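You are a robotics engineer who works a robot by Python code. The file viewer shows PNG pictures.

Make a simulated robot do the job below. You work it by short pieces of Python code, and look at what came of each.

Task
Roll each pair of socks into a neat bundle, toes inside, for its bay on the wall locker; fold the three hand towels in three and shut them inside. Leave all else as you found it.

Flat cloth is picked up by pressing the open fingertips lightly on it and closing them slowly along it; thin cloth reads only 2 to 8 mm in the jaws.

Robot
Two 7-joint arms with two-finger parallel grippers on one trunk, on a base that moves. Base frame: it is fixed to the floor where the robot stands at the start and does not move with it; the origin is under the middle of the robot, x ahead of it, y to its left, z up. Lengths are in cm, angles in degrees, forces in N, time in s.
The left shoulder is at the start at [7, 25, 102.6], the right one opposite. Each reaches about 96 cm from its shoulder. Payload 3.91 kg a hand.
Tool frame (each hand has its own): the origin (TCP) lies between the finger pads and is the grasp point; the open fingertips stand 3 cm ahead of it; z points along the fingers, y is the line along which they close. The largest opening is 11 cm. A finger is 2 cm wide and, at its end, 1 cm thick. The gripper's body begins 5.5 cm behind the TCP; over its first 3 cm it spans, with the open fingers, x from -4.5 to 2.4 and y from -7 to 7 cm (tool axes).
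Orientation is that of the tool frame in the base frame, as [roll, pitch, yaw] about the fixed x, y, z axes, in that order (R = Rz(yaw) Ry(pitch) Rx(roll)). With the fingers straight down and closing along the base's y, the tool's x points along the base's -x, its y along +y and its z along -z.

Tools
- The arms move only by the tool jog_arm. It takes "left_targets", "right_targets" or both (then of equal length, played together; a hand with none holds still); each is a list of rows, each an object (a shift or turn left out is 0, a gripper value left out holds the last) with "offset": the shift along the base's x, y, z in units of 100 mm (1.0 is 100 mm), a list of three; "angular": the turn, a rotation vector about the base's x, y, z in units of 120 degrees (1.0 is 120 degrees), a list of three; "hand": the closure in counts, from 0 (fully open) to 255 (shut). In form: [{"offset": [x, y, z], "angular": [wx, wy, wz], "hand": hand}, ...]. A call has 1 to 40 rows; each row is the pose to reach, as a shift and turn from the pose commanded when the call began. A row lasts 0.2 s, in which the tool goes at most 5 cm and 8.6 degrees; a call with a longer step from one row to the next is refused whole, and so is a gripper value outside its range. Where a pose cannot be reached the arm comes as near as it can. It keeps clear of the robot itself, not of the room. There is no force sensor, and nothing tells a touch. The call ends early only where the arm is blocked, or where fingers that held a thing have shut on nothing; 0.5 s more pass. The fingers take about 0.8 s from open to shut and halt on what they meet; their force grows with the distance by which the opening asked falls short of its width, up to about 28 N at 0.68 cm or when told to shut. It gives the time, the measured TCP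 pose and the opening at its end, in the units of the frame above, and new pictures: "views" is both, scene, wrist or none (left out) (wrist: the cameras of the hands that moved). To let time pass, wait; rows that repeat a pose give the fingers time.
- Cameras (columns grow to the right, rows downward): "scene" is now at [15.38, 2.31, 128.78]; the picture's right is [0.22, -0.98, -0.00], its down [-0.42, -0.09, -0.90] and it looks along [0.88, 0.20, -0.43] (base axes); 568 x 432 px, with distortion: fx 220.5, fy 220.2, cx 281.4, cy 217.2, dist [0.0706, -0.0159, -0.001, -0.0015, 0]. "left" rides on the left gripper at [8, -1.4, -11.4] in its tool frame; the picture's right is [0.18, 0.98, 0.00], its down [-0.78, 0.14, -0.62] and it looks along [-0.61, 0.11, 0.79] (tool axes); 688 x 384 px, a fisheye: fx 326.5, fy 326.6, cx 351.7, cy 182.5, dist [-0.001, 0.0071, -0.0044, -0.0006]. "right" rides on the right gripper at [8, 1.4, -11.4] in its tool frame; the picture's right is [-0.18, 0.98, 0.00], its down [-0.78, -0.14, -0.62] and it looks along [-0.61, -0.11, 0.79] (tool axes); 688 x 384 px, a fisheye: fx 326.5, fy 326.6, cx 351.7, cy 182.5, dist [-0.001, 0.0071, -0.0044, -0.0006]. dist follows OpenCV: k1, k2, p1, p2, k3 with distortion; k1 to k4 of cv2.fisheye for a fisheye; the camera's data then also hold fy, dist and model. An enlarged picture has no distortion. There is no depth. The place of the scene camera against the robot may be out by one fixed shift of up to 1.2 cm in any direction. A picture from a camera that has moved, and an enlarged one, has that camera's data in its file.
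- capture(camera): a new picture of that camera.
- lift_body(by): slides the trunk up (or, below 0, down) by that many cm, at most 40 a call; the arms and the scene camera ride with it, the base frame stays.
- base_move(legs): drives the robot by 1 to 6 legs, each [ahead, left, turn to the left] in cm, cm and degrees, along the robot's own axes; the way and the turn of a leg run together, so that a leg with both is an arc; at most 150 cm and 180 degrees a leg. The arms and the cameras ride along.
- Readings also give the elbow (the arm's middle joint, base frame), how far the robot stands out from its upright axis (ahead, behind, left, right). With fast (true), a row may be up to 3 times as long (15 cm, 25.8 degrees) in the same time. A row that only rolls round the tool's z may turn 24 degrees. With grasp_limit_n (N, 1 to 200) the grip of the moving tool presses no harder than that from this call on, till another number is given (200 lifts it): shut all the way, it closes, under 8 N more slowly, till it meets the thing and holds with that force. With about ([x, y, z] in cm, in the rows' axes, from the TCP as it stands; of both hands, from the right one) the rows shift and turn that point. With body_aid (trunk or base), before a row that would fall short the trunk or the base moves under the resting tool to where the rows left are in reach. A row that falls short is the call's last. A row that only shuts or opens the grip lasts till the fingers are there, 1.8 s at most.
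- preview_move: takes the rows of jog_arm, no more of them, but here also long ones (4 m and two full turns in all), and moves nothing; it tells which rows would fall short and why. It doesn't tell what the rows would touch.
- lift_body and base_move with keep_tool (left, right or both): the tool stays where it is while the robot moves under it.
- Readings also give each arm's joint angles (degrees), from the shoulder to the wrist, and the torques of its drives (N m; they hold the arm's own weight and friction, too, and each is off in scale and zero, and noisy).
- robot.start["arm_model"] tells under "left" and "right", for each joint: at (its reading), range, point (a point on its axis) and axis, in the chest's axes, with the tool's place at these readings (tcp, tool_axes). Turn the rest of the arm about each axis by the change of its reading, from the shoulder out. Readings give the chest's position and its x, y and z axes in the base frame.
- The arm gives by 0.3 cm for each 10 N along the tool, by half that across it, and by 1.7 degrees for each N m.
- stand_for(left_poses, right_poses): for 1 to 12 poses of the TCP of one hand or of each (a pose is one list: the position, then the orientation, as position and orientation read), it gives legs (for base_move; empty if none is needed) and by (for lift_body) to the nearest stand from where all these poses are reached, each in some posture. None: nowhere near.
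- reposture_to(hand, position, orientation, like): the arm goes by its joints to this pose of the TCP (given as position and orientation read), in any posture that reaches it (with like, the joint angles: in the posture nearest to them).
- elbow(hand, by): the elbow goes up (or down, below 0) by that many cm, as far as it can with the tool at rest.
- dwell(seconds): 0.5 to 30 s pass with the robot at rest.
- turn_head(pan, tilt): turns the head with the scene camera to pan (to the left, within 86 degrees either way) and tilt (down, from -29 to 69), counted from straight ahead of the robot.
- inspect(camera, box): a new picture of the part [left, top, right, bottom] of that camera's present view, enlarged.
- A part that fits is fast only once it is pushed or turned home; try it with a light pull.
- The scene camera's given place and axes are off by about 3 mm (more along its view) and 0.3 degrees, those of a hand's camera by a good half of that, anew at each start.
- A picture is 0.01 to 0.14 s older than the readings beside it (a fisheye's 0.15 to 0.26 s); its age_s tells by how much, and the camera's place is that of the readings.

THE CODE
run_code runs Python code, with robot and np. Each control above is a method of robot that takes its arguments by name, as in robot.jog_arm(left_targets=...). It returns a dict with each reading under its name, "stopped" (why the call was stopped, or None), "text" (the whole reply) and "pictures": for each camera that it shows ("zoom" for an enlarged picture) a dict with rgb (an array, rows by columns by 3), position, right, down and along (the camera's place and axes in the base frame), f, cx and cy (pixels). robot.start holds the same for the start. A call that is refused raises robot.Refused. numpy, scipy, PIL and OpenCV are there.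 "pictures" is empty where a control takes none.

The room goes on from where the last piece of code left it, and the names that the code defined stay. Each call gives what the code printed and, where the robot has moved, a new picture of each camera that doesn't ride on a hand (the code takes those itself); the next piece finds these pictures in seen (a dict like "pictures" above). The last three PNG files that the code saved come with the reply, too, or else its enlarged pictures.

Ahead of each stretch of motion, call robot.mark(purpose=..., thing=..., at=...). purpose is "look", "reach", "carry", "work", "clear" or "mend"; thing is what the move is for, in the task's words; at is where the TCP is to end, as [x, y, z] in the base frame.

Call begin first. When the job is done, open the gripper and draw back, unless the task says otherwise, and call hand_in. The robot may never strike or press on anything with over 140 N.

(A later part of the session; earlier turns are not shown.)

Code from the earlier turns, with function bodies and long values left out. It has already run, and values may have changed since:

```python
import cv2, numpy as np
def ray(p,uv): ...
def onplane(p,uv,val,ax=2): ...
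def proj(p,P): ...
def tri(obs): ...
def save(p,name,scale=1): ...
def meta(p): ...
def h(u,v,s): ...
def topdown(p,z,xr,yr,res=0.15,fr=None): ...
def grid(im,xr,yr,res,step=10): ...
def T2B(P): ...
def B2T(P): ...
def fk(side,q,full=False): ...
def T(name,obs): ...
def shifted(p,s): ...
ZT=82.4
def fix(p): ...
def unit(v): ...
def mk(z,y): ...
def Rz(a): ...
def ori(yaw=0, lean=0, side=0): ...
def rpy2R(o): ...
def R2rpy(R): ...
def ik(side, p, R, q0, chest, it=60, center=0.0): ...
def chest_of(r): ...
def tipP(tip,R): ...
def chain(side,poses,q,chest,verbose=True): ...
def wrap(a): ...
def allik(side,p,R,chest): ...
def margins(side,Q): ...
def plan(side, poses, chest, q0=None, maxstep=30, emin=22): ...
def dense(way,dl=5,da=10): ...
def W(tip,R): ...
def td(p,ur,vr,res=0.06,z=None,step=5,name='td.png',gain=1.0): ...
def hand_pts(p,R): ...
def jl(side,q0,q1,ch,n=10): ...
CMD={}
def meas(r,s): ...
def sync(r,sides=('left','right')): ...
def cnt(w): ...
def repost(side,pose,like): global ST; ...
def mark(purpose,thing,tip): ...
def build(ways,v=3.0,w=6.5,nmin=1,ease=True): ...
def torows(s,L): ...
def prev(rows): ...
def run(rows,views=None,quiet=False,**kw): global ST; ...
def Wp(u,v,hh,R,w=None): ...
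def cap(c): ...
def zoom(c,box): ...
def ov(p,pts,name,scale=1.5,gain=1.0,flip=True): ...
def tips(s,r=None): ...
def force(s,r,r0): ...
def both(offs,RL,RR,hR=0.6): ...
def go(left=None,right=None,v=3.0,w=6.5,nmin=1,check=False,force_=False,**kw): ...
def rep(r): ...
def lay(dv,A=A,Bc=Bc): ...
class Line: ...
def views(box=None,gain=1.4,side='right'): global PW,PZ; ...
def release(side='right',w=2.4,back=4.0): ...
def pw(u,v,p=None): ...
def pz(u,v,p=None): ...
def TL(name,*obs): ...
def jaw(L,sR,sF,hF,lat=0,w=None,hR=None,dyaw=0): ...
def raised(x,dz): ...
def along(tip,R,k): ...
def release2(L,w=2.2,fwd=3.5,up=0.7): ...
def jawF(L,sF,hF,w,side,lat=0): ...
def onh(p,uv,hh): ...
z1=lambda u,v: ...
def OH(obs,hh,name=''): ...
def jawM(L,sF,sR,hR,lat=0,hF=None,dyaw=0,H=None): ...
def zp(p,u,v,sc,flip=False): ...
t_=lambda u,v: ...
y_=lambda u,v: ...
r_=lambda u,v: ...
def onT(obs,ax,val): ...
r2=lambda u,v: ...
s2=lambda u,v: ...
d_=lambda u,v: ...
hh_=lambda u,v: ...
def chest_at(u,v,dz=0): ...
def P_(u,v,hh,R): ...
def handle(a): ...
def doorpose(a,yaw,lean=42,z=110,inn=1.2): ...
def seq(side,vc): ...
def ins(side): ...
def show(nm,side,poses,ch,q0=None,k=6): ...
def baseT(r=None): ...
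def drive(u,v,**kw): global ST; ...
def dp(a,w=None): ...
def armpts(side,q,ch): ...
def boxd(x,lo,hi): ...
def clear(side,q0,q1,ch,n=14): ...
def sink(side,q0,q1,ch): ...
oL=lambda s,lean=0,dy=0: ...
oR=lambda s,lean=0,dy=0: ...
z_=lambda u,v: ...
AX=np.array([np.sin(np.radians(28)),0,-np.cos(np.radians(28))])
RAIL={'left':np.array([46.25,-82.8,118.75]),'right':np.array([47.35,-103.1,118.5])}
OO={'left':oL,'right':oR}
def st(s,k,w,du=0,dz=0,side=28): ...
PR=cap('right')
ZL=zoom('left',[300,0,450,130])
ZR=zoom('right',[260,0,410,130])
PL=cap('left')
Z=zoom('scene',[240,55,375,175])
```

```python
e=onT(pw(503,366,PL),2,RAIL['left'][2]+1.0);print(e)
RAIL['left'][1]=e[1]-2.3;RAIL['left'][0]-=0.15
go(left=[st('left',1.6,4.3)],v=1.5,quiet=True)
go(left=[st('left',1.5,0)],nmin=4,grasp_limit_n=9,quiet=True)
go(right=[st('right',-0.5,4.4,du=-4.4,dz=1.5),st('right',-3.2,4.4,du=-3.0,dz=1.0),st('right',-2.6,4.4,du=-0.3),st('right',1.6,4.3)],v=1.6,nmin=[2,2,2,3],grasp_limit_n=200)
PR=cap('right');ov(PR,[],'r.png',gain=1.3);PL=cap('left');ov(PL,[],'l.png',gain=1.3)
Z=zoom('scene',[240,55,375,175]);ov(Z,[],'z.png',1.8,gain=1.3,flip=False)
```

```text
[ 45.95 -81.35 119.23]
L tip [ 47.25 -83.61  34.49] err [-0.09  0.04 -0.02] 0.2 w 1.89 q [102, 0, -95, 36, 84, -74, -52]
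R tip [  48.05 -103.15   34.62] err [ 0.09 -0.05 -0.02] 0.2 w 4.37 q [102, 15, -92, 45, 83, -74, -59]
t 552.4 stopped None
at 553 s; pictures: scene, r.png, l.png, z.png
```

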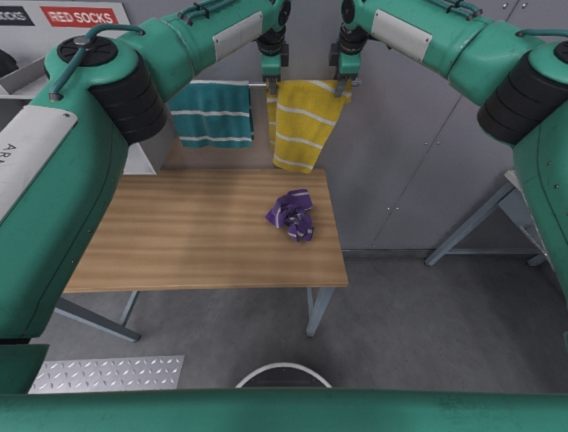

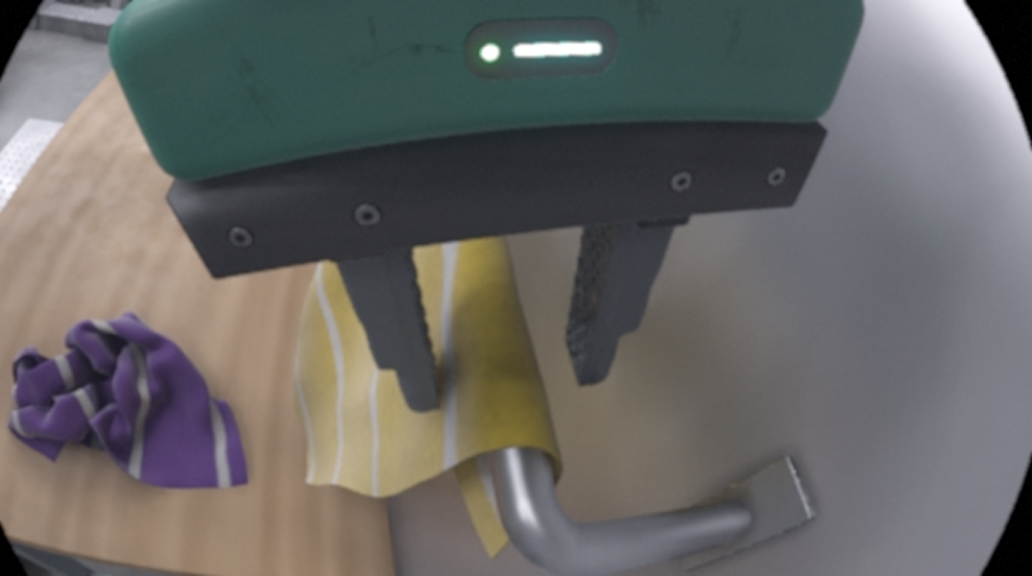

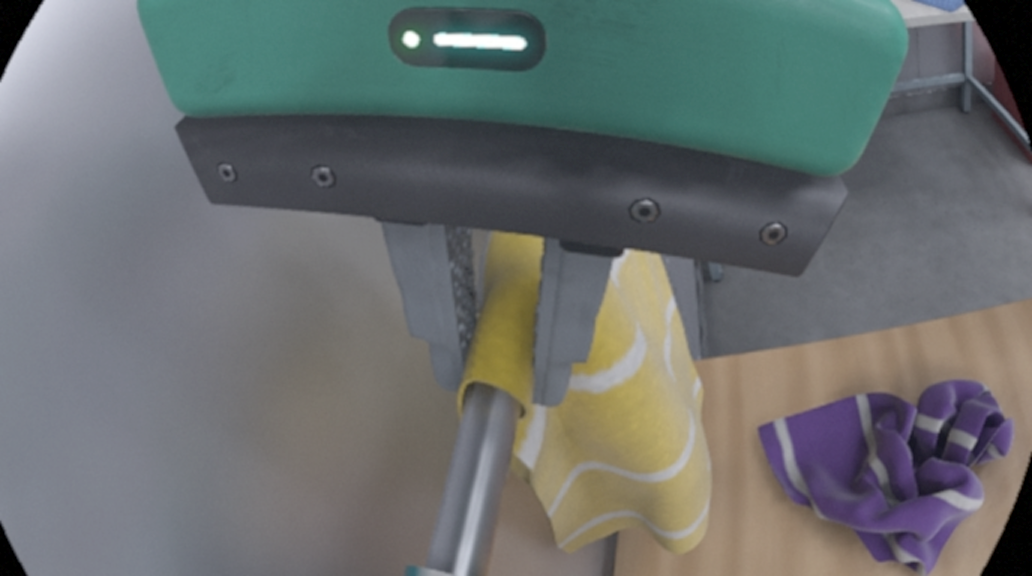

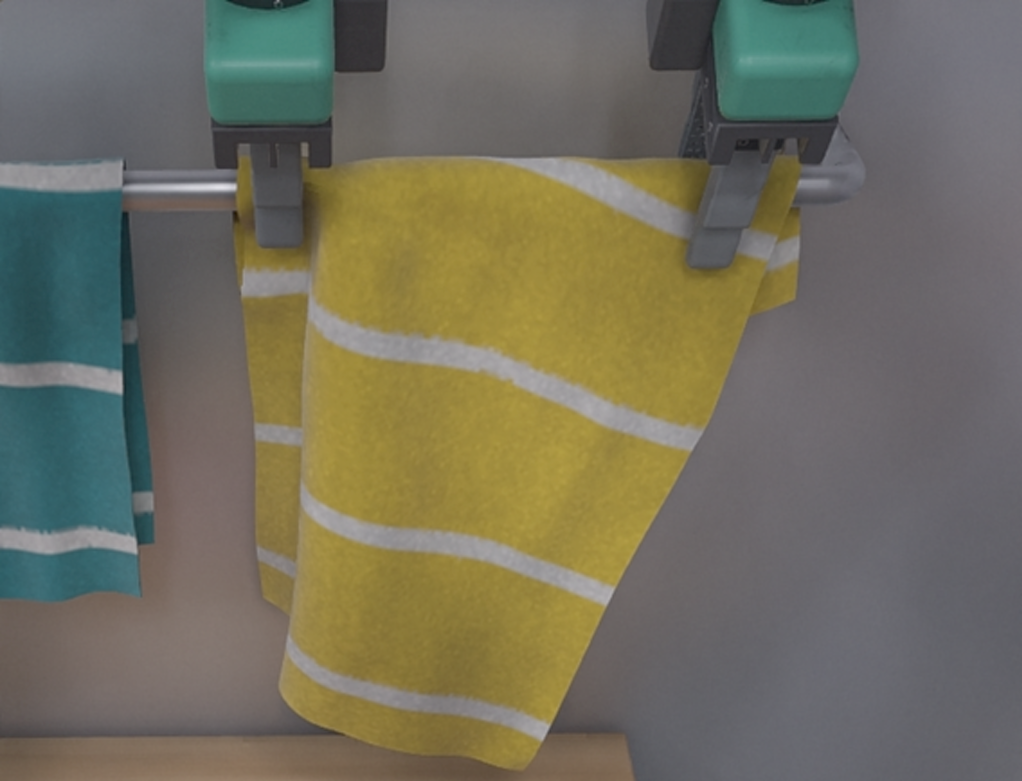

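```python
PY=np.array([np.cos(np.radians(28)),0,np.sin(np.radians(28))])
def stc(s,k,finger,w=3.0,press=0.28):
    off=(w/2-0.935+press)*(1 if finger=='near' else -1)
    x=RAIL[s]+k*AX+off*PY;return Wp(x[0],x[1],x[2]-ZT,OO[s](28),w)
mark('mend','yellow hand towel',RAIL['right']+2*AX)
RAIL['right']+=0.08*PY;RAIL['right'][1]-=0.4
r=go(right=[stc('right',1.6,'far'),stc('right',1.7,'far'),stc('right',4.1,'far')],v=0.9,nmin=[2,1,3])
PR=cap('right');ov(PR,[],'r.png',gain=1.3)
Z=zoom('scene',[240,55,375,175]);ov(Z,[],'z.png',1.8,gain=1.3,flip=False)
```

```text
L tip [ 47.25 -83.61  34.49] err [-0.09  0.04 -0.02] 0.2 w 1.89 q [102, 0, -95, 36, 84, -74, -52]
R tip [  48.52 -103.54   32.11] err [ 0.08 -0.04  0.04] 0.1 w 2.99 q [99, 15, -92, 45, 82, -72, -59]
t 554.8 stopped None
at 555 s; pictures: scene, r.png, z.png
```

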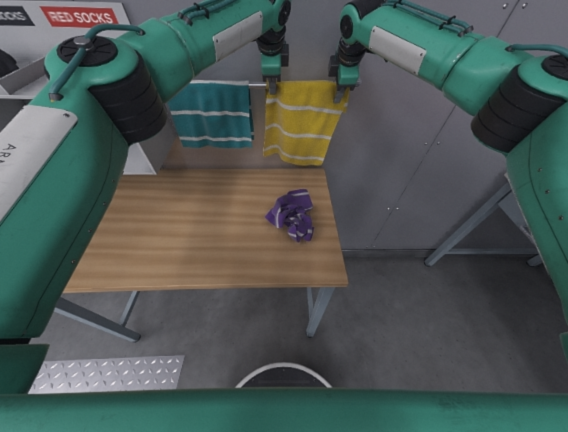

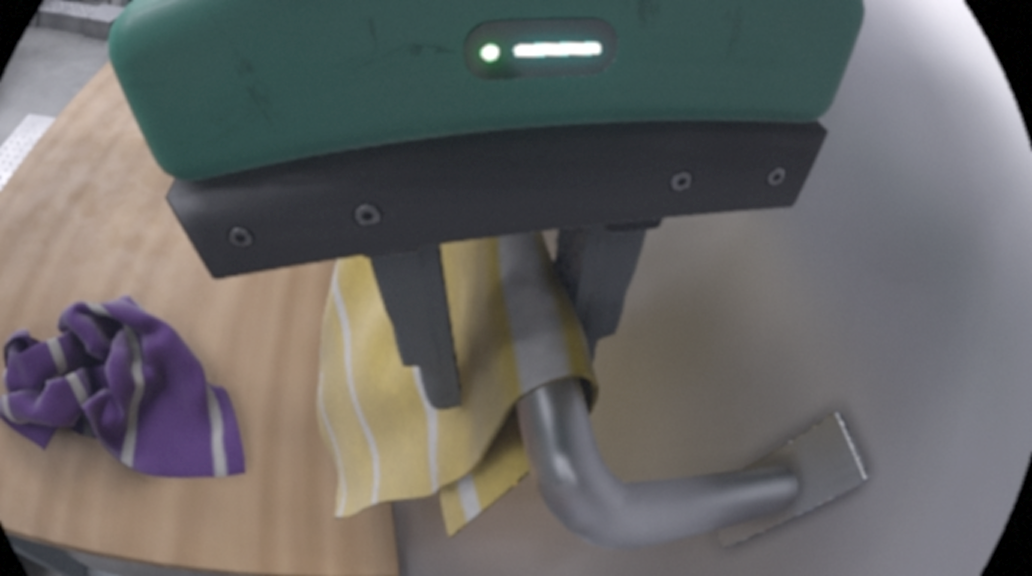

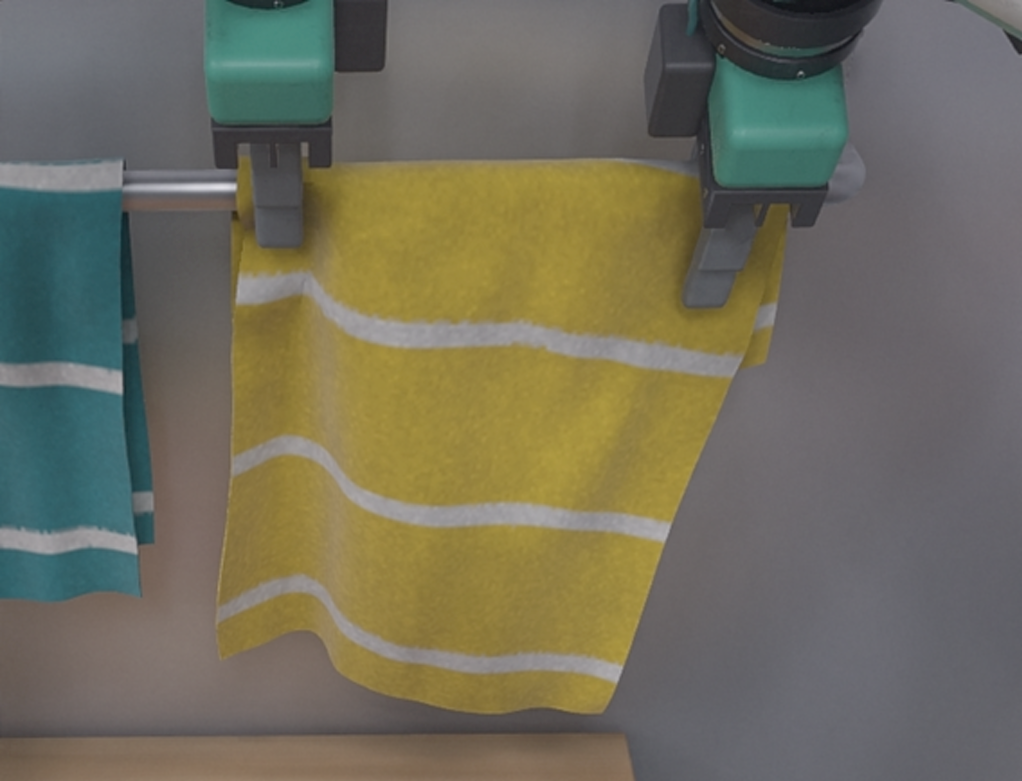

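```python
go(right=[stc('right',4.1,'near',2.6),stc('right',2.3,'near',2.6)],v=0.9,nmin=[2,2],quiet=True)
go(right=[st('right',2.2,0)],nmin=3,grasp_limit_n=9,quiet=True)
PR=cap('right');ov(PR,[],'r0.png',gain=1.3)
mark('work','yellow hand towel',RAIL['left']-3*AX)
r=go(left=[st('left',1.0,0),st('left',-0.3,0),st('left',-1.3,0),st('left',-3,0)],right=[st('right',1.0,0),st('right',-0.3,0),st('right',-1.3,0),st('right',-3,0)],v=[0.6,0.5,0.4,0.9],grasp_limit_n=10)
PR=cap('right');ov(PR,[],'r.png',gain=1.3);PL=cap('left');ov(PL,[],'l.png',gain=1.3)
Z=zoom('scene',[240,50,375,170]);ov(Z,[],'z.png',1.8,gain=1.3,flip=False)
```

```text
L tip [ 45.17 -83.54  38.52] err [-0.05  0.12  0.04] 0.1 w 0.29 q [105, 3, -93, 42, 84, -78, -50]
R tip [  45.9  -103.49   38.76] err [0.02 0.   0.01] 0.4 w 0.99 q [105, 18, -92, 51, 84, -77, -56]
t 562.8 stopped None
at 564 s; pictures: scene, r.png, l.png, z.png
```

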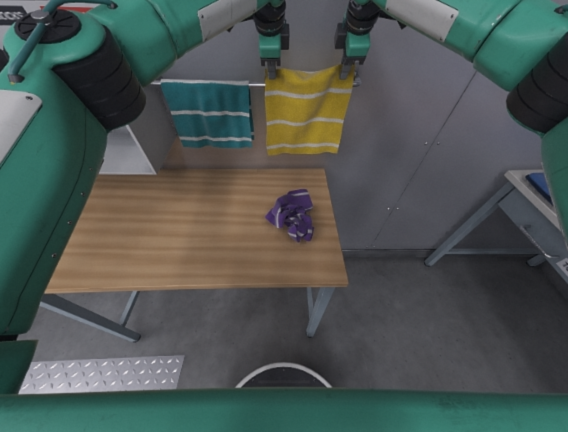

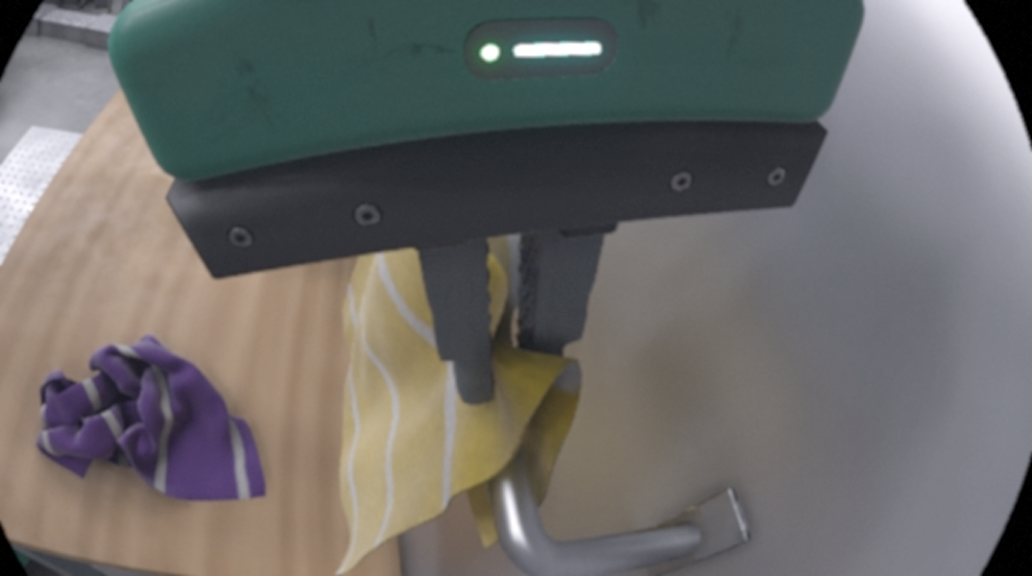

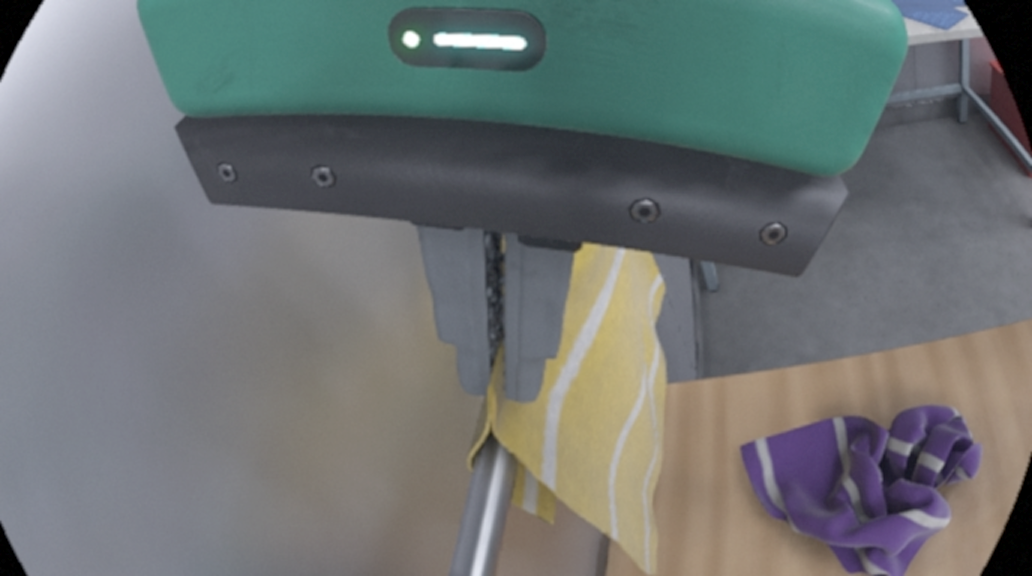

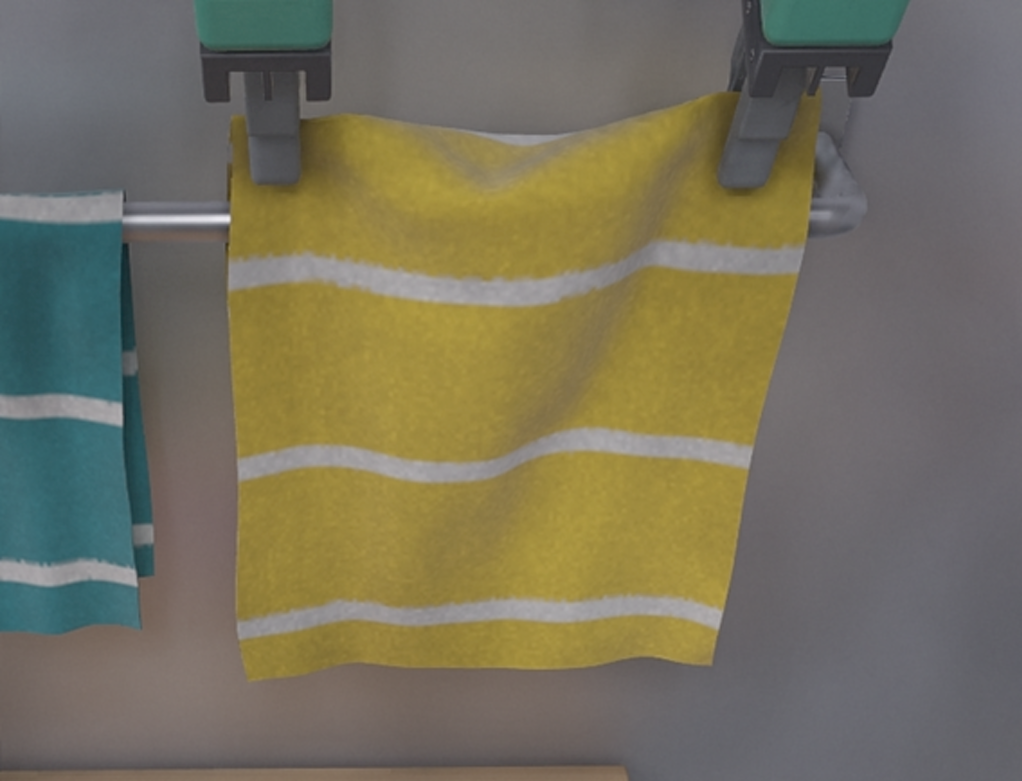

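```python
mark('carry','yellow hand towel',(32,-56,ZT+26))
go(left=[Wp(42.5,-83.3,44,oL(28),0),Wp(33,-82,46,oL(28),0)],right=[Wp(43.1,-103.7,44,oR(28),0),Wp(33.6,-102.7,45.5,oR(28),0)],v=[1.8,2.4],grasp_limit_n=22,quiet=True)
r=drive(-41,-64)
PR=cap('right');ov(PR,[],'r.png',gain=1.3)
Z=zoom('scene',[215,30,375,190]);ov(Z,[],'z.png',1.8,gain=1.3,flip=False)
```

```text
L tip [ 32.84 -59.82  46.11] err [0. 0. 0.] 0.0 w 0.27 q [115, 16, -92, 73, 88, -87, -33]
R tip [ 33.4  -80.55  45.56] err [0. 0. 0.] 0.0 w 0.81 q [114, 30, -91, 79, 86, -86, -40]
t 568.7 stopped None
base [-40.57 -63.7   -0.4 ]
at 569 s; pictures: scene, r.png, z.png
```

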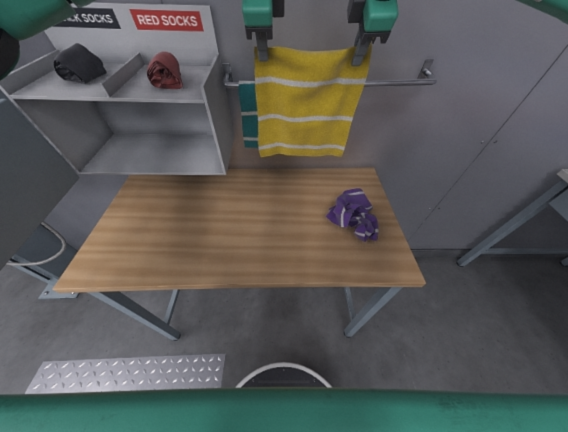

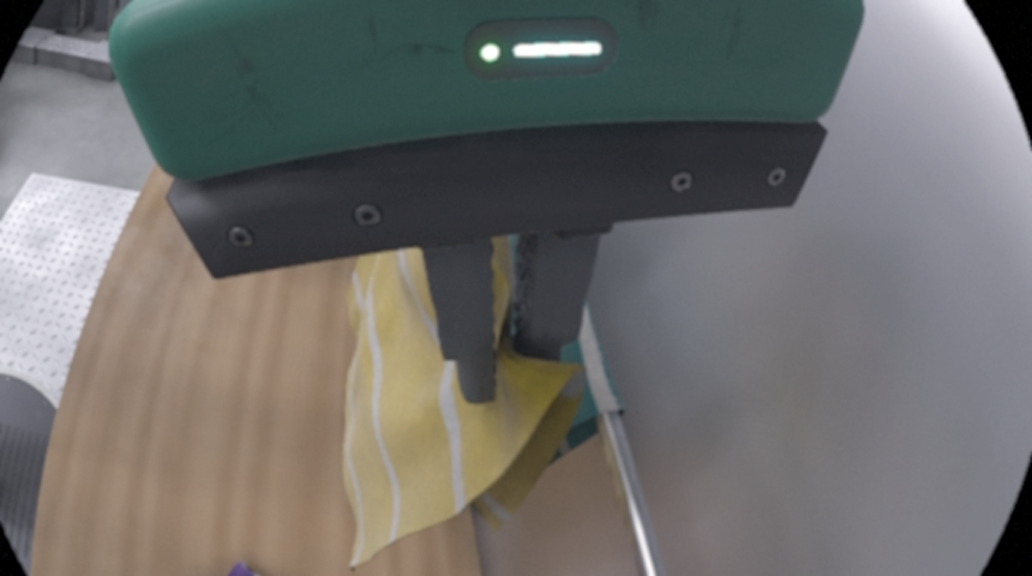

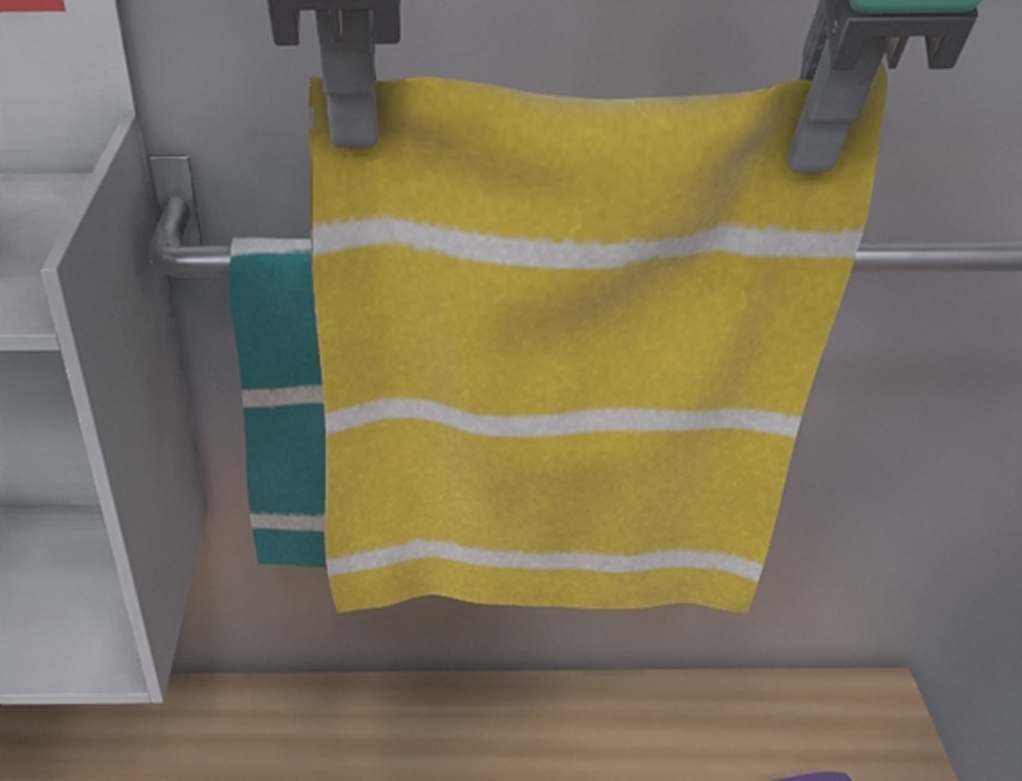

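```python
z_=lambda u,v:zp(Z,u,v,1.8)
print(np.round(onT(z_(339,611),0,32.5),1),np.round(onT(z_(749,611),0,32.5),1),np.round(onT(z_(540,604),0,32.5),1))
def both(u,hh,side,vl=-54.8,vr=-75.5,dur=0.6,dhr=-0.5,w=None):
    return Wp(u,vl,hh,oL(side),w),Wp(u+dur,vr,hh+dhr,oR(side),w)
def gob(L,**kw): return go(left=[x[0] for x in L],right=[x[1] for x in L],**kw)
mark('work','yellow hand towel',(6.3,-54.8,ZT+1.3))
L=[both(33.5,34,28,-56,-76.7),both(33,25.5,28),both(30.5,22.6,30),both(24,17.8,35),both(16,10.8,42,dhr=-0.4),both(9.3,4.6,48,dhr=-0.2,dur=0.8),both(6.6,1.7,50,dhr=0,dur=0.9)]
gob(L,v=[3,2.6,1.8,2.2,2.2,2.0,1.2])
PR=cap('right');ov(PR,[],'r.png',gain=1.3);PL=cap('left');ov(PL,[],'l.png',gain=1.3)
Z=zoom('scene',[220,185,360,300]);ov(Z,[],'z.png',1.8,gain=1.3,flip=False)
```

```text
[ 32.5 -57.  103.8] [ 32.5 -82.4 103.6] [ 32.5 -69.4 104.2]
L tip [  6.72 -54.66   1.63] err [ 0.13  0.13 -0.06] 0.3 w 0.27 q [74, 27, -123, 127, 7, -93, 30]
R tip [  7.58 -75.47   1.6 ] err [ 0.09  0.03 -0.09] 0.2 w 0.83 q [72, 32, -121, 128, 4, -89, 25]
t 575.8 stopped None
at 576 s; pictures: scene, r.png, l.png, z.png
```

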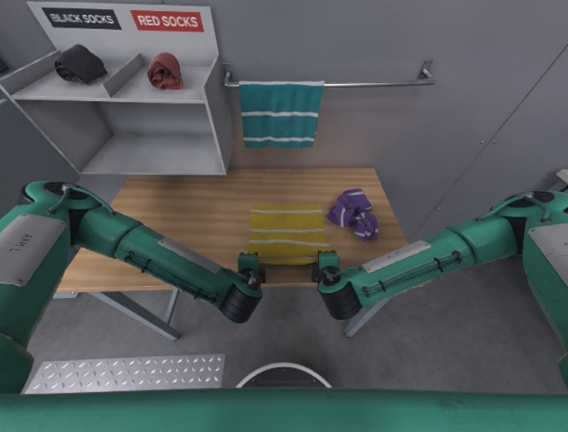

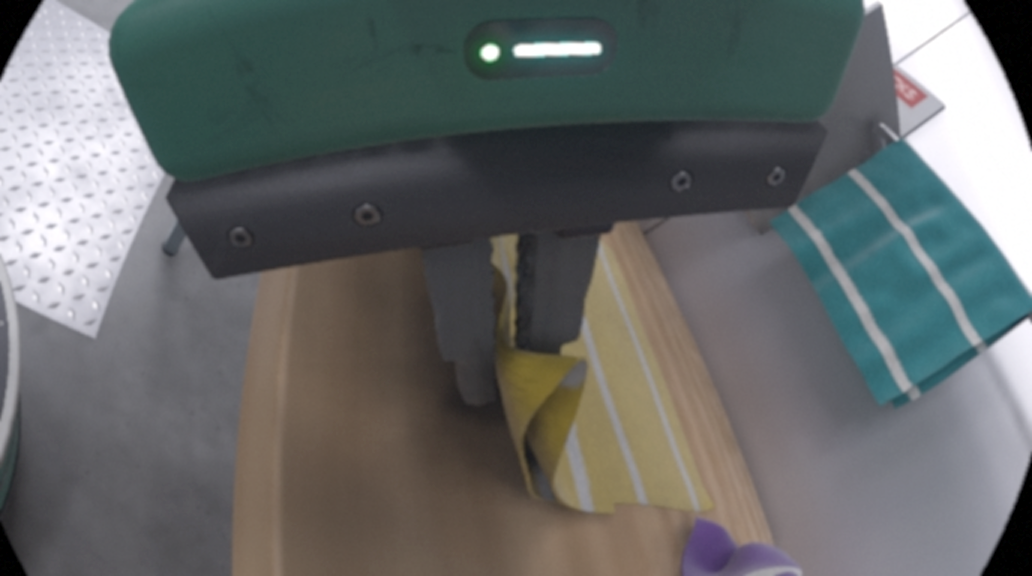

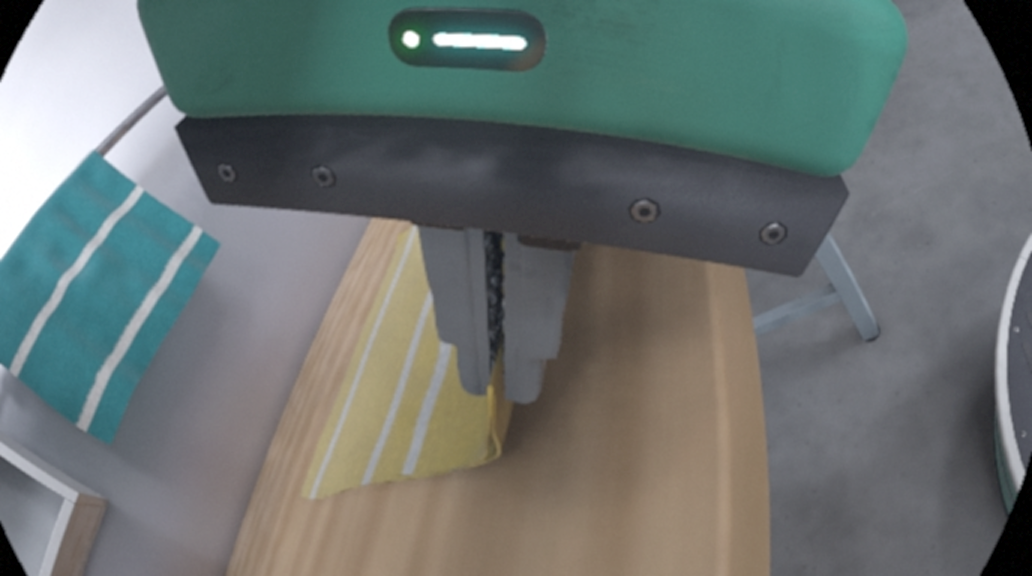

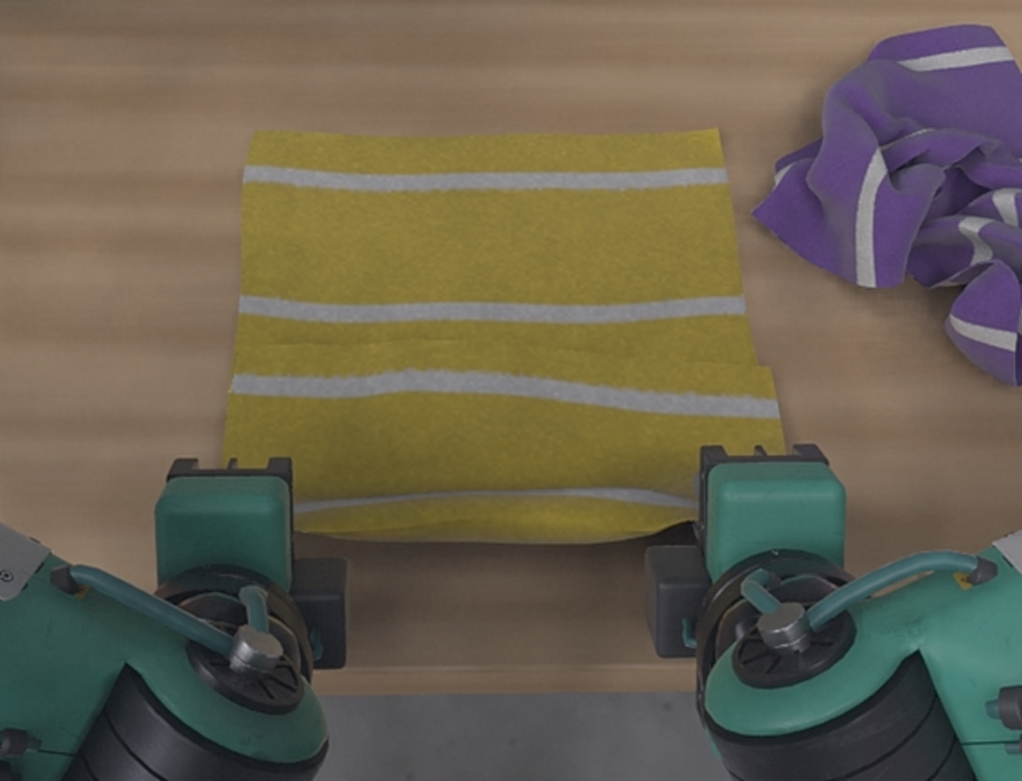

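```python
gob([both(6.1,1.2,50,dhr=0.15,dur=0.9)],v=1,quiet=True)
mark('clear','yellow hand towel',(2,-54.8,ZT+5))
xl=release('left',3.0,4.5);xr=release('right',3.2,5.0)
xl[1]=(xl[1][0]+[-0.8,0,-0.6],)+xl[1][1:];xr[1]=(xr[1][0]+[-0.8,0,-0.6],)+xr[1][1:]
a=both(6,11,32,w=3.6,dur=0.3,dhr=0);b=both(25.5,7,4,-56,-75,w=3.6,dur=0,dhr=0)
go(left=xl+[a[0],b[0]],right=xr+[a[1],b[1]],v=[1.5,1.8,2.6,3.2],nmin=[3,2,2,2],grasp_limit_n=200)
PR=cap('right');ov(PR,[],'r.png',gain=1.3);PL=cap('left');ov(PL,[],'l.png',gain=1.3)
Z=zoom('scene',[220,185,360,300]);td(Z,(0,38),(-84,-46),res=0.04,z=ZT+0.3,step=2,gain=1.3)
```

```text
L tip [ 25.7  -55.94   6.85] err [ 0.21  0.05 -0.15] 0.2 w 3.56 q [84, 23, -100, 81, 83, -76, -29]
R tip [ 25.66 -75.     6.76] err [ 0.16 -0.01 -0.24] 0.3 w 3.4 q [83, 26, -98, 83, 82, -76, -31]
t 580.8 stopped None
at 581 s; pictures: scene, r.png, l.png, td.png
```

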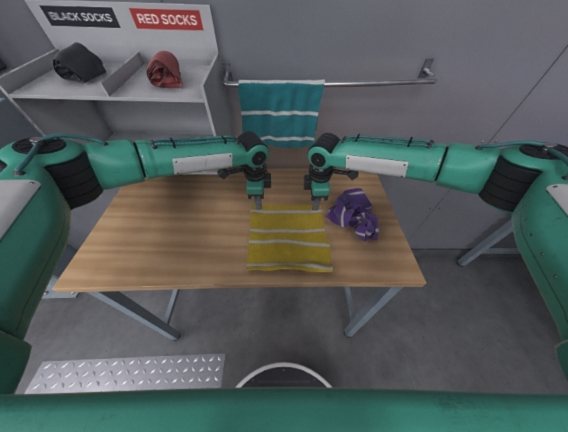

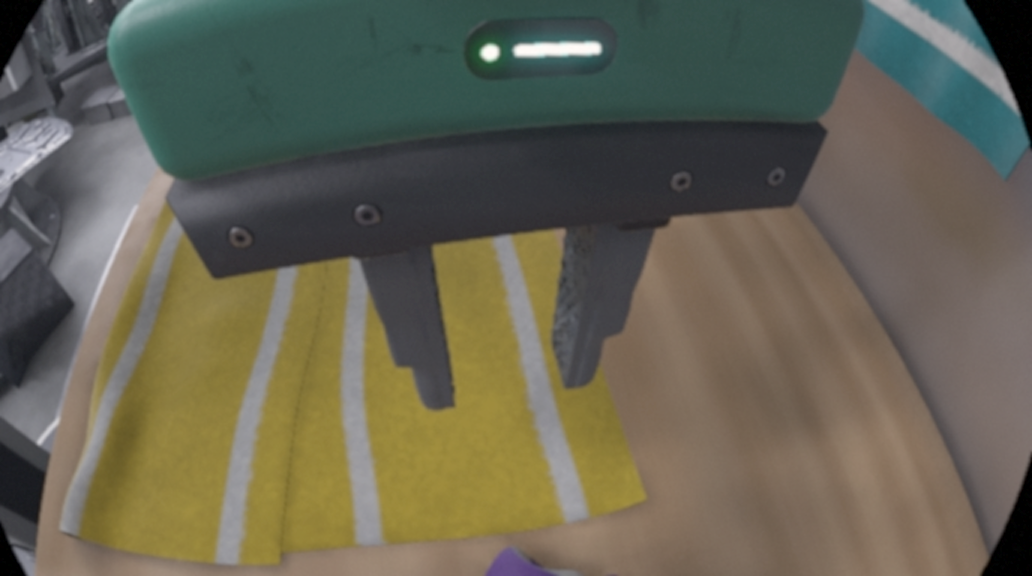

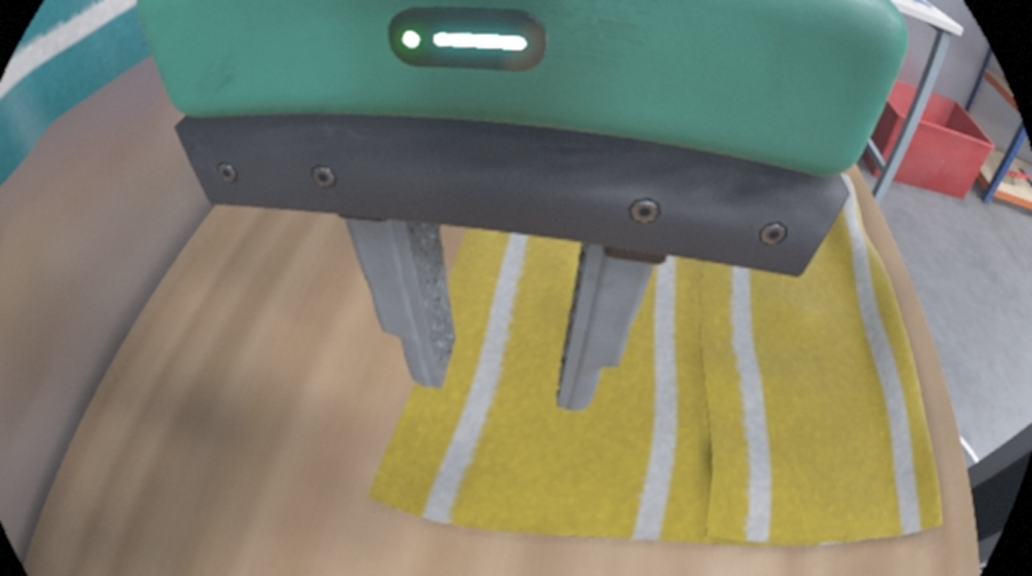

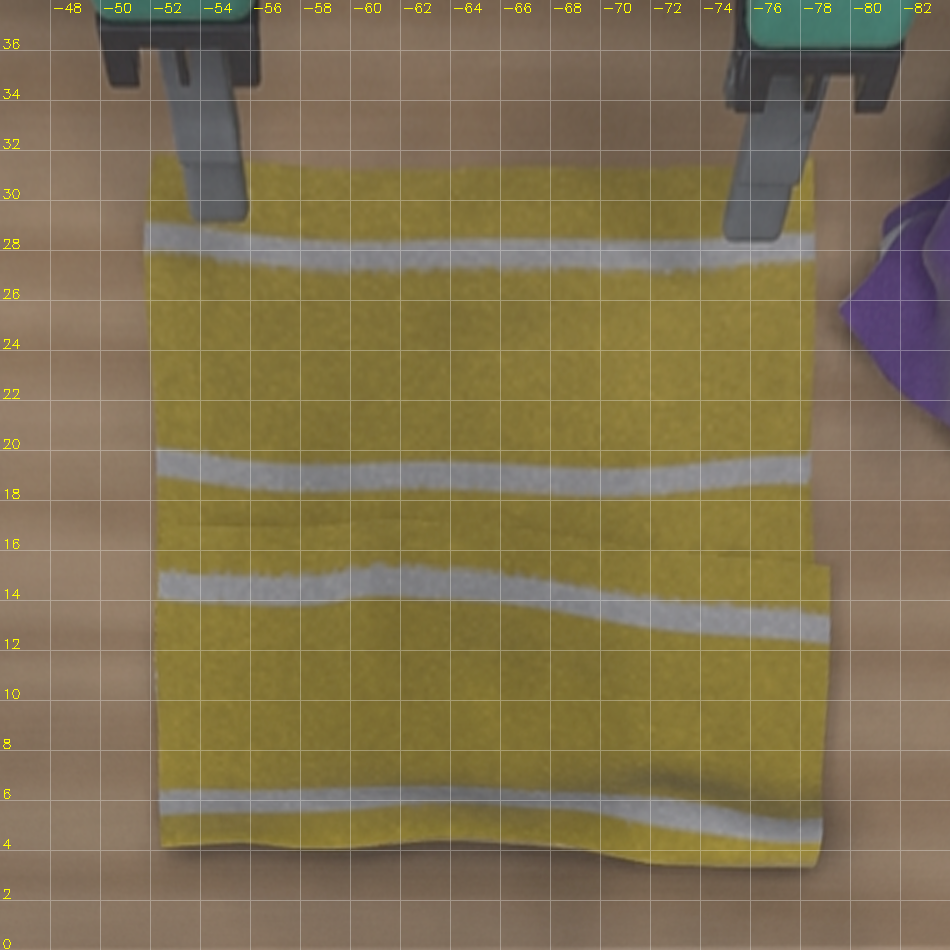

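```python
cl=onT(pw(370,495,PL),2,ZT+0.2);cr=onT(pw(646,499,PR),2,ZT+0.2);print(np.round(cl,1),np.round(cr,1))
print(np.round(onT(pw(410,395,PL),2,ZT+0.2),1),np.round(onT(pw(612,400,PR),2,ZT+0.2),1))
print('folds',np.round(onT(pw(942,524,PL),2,ZT+0.6),1),np.round(onT(pw(60,530,PR),2,ZT+0.6),1),'flap',np.round(onT(pw(706,541,PL),2,ZT+0.3),1),np.round(onT(pw(279,564,PR),2,ZT+0.3),1))
```

```text
[ 31.6 -52.4  82.6] [ 32.1 -79.   82.6]
[ 31.1 -57.7  82.6] [ 32.  -73.7  82.6]
folds [  3.4 -52.6  83. ] [  3.3 -78.7  83. ] flap [ 16.8 -52.3  82.7] [ 15.9 -79.7  82.7]
at 581 s; pictures: none, as the robot has not moved
```

```python
UL,UR,VL,VR=31.2-2.3,32.0-2.3,-55.8,-75.4
mark('reach','yellow hand towel',(UL,VL,ZT))
r0=go(left=[Wp(UL,VL,2.0,oL(0),3.2),Wp(UL,VL,0.6,oL(0),3.2)],right=[Wp(UR,VR,2.0,oR(0),3.2),Wp(UR,VR,0.6,oR(0),3.2)],v=[2,0.8])
r=go(left=[Wp(UL,VL,-0.2,oL(0),3.2)],right=[Wp(UR,VR,-0.2,oR(0),3.2)],v=0.4)
print(force('left',r,r0),force('right',r,r0))
PR=cap('right');ov(PR,[],'r.png',gain=1.3);PL=cap('left');ov(PL,[],'l.png',gain=1.3)
```

```text
L tip [ 28.97 -55.76   0.53] err [ 0.07  0.04 -0.07] 0.1 w 3.28 q [78, 17, -99, 66, 84, -74, -39]
R tip [ 29.77 -75.36   0.5 ] err [ 0.07  0.03 -0.1 ] 0.4 w 3.11 q [78, 19, -98, 64, 84, -74, -43]
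t 583.1 stopped None
L tip [ 28.94 -55.77  -0.04] err [0.03 0.03 0.16] 0.2 w 2.99 q [78, 17, -99, 65, 84, -74, -40]
R tip [ 29.85 -75.39   0.02] err [ 0.13 -0.    0.22] 0.5 w 3.11 q [78, 18, -98, 64, 84, -74, -43]
t 584.0 stopped None
[0.43 0.37 3.87] [ 1.14 -0.31  6.64]
at 584 s; pictures: scene, r.png, l.png
```

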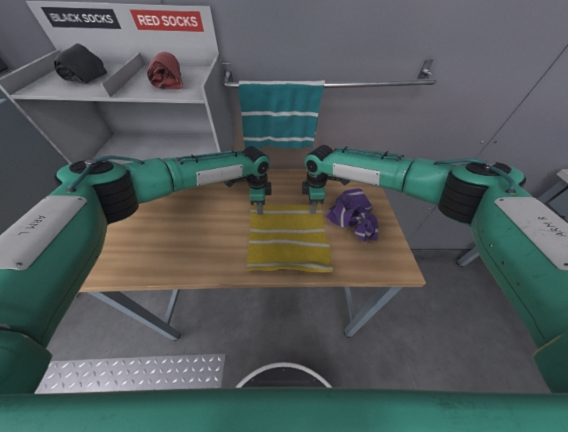

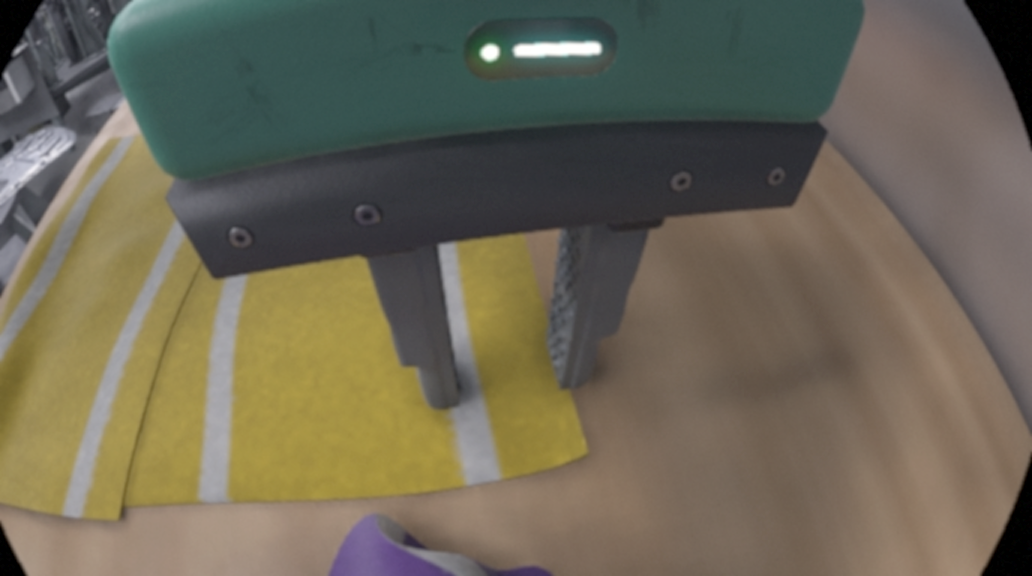

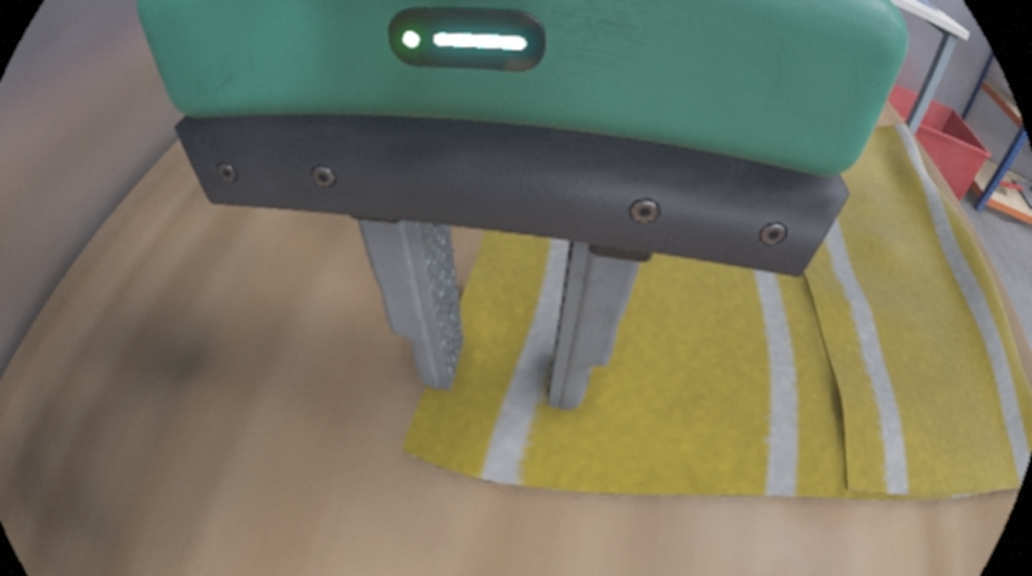

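```python
UR-=0.55
go(right=[Wp(UR+0.3,VR,0.5,oR(0)),Wp(UR,VR,0.35,oR(0)),Wp(UR,VR,-0.2,oR(0))],v=0.7,quiet=True)
mark('work','yellow hand towel',(UL,VL,ZT))
r=go(left=[Wp(UL-0.1,VL,-0.2,oL(0),0)],right=[Wp(UR-0.1,VR,-0.2,oR(0),0)],nmin=6,grasp_limit_n=25)
PR=cap('right');ov(PR,[],'r.png',gain=1.3);PL=cap('left');ov(PL,[],'l.png',gain=1.3)
```

```text
L tip [ 28.89 -55.77  -0.07] err [0.09 0.04 0.13] 0.2 w 0.0 q [78, 16, -100, 65, 85, -73, -39]
R tip [ 29.19 -75.29   0.04] err [0.12 0.1  0.24] 0.5 w 0.22 q [78, 19, -99, 66, 85, -73, -42]
t 593.5 stopped None
at 594 s; pictures: scene, r.png, l.png
```

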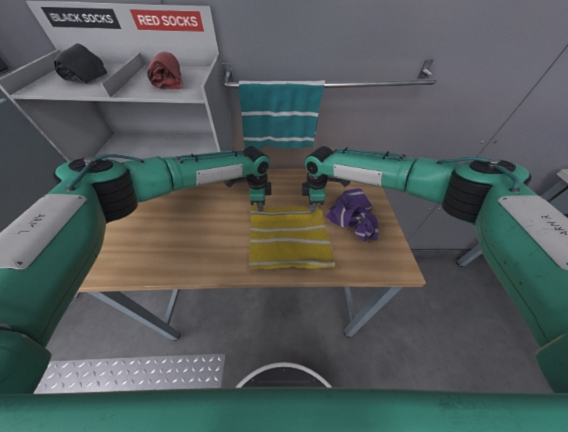

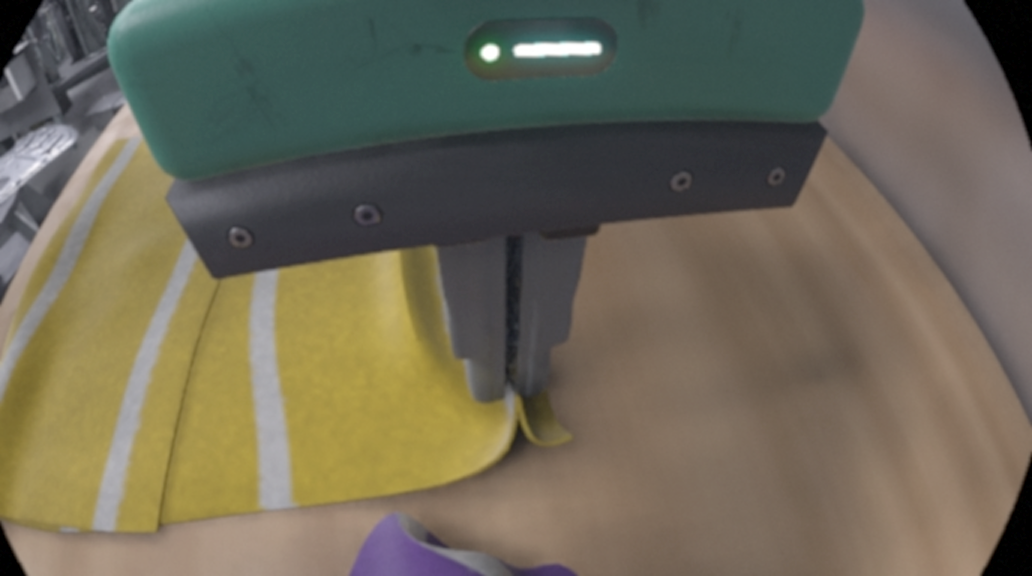

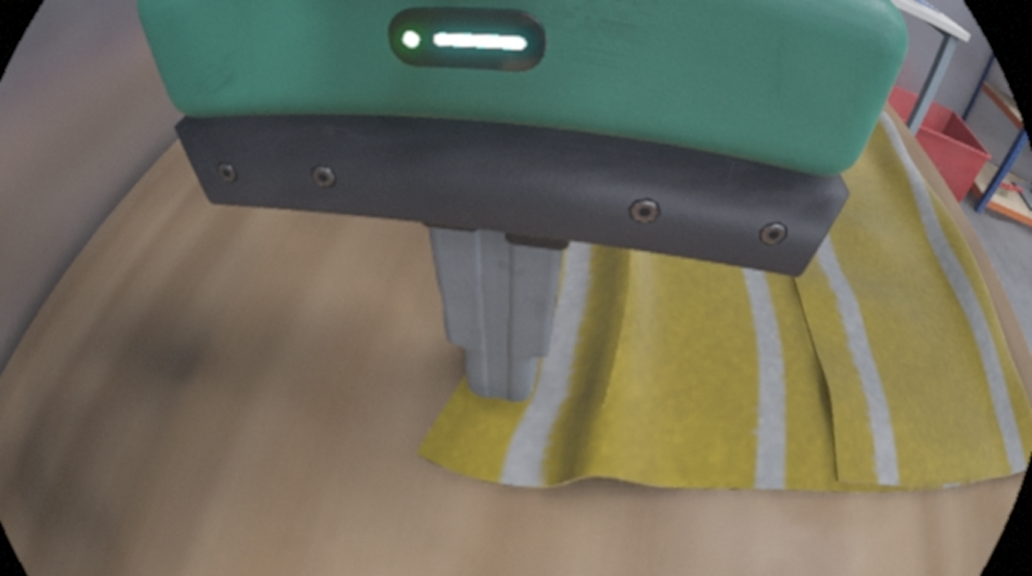

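```python
mark('mend','yellow hand towel',(UL-0.8,VL,ZT))
go(left=[Wp(UL-0.2,VL,1.3,oL(1),1.0),Wp(UL-0.7,VL,1.3,oL(1.5),3.3)],v=1,nmin=[2,2],grasp_limit_n=200,quiet=True)
PL=cap('left');ov(PL,[],'l.png',gain=1.3)
```

```text
at 595 s; pictures: scene, l.png
```

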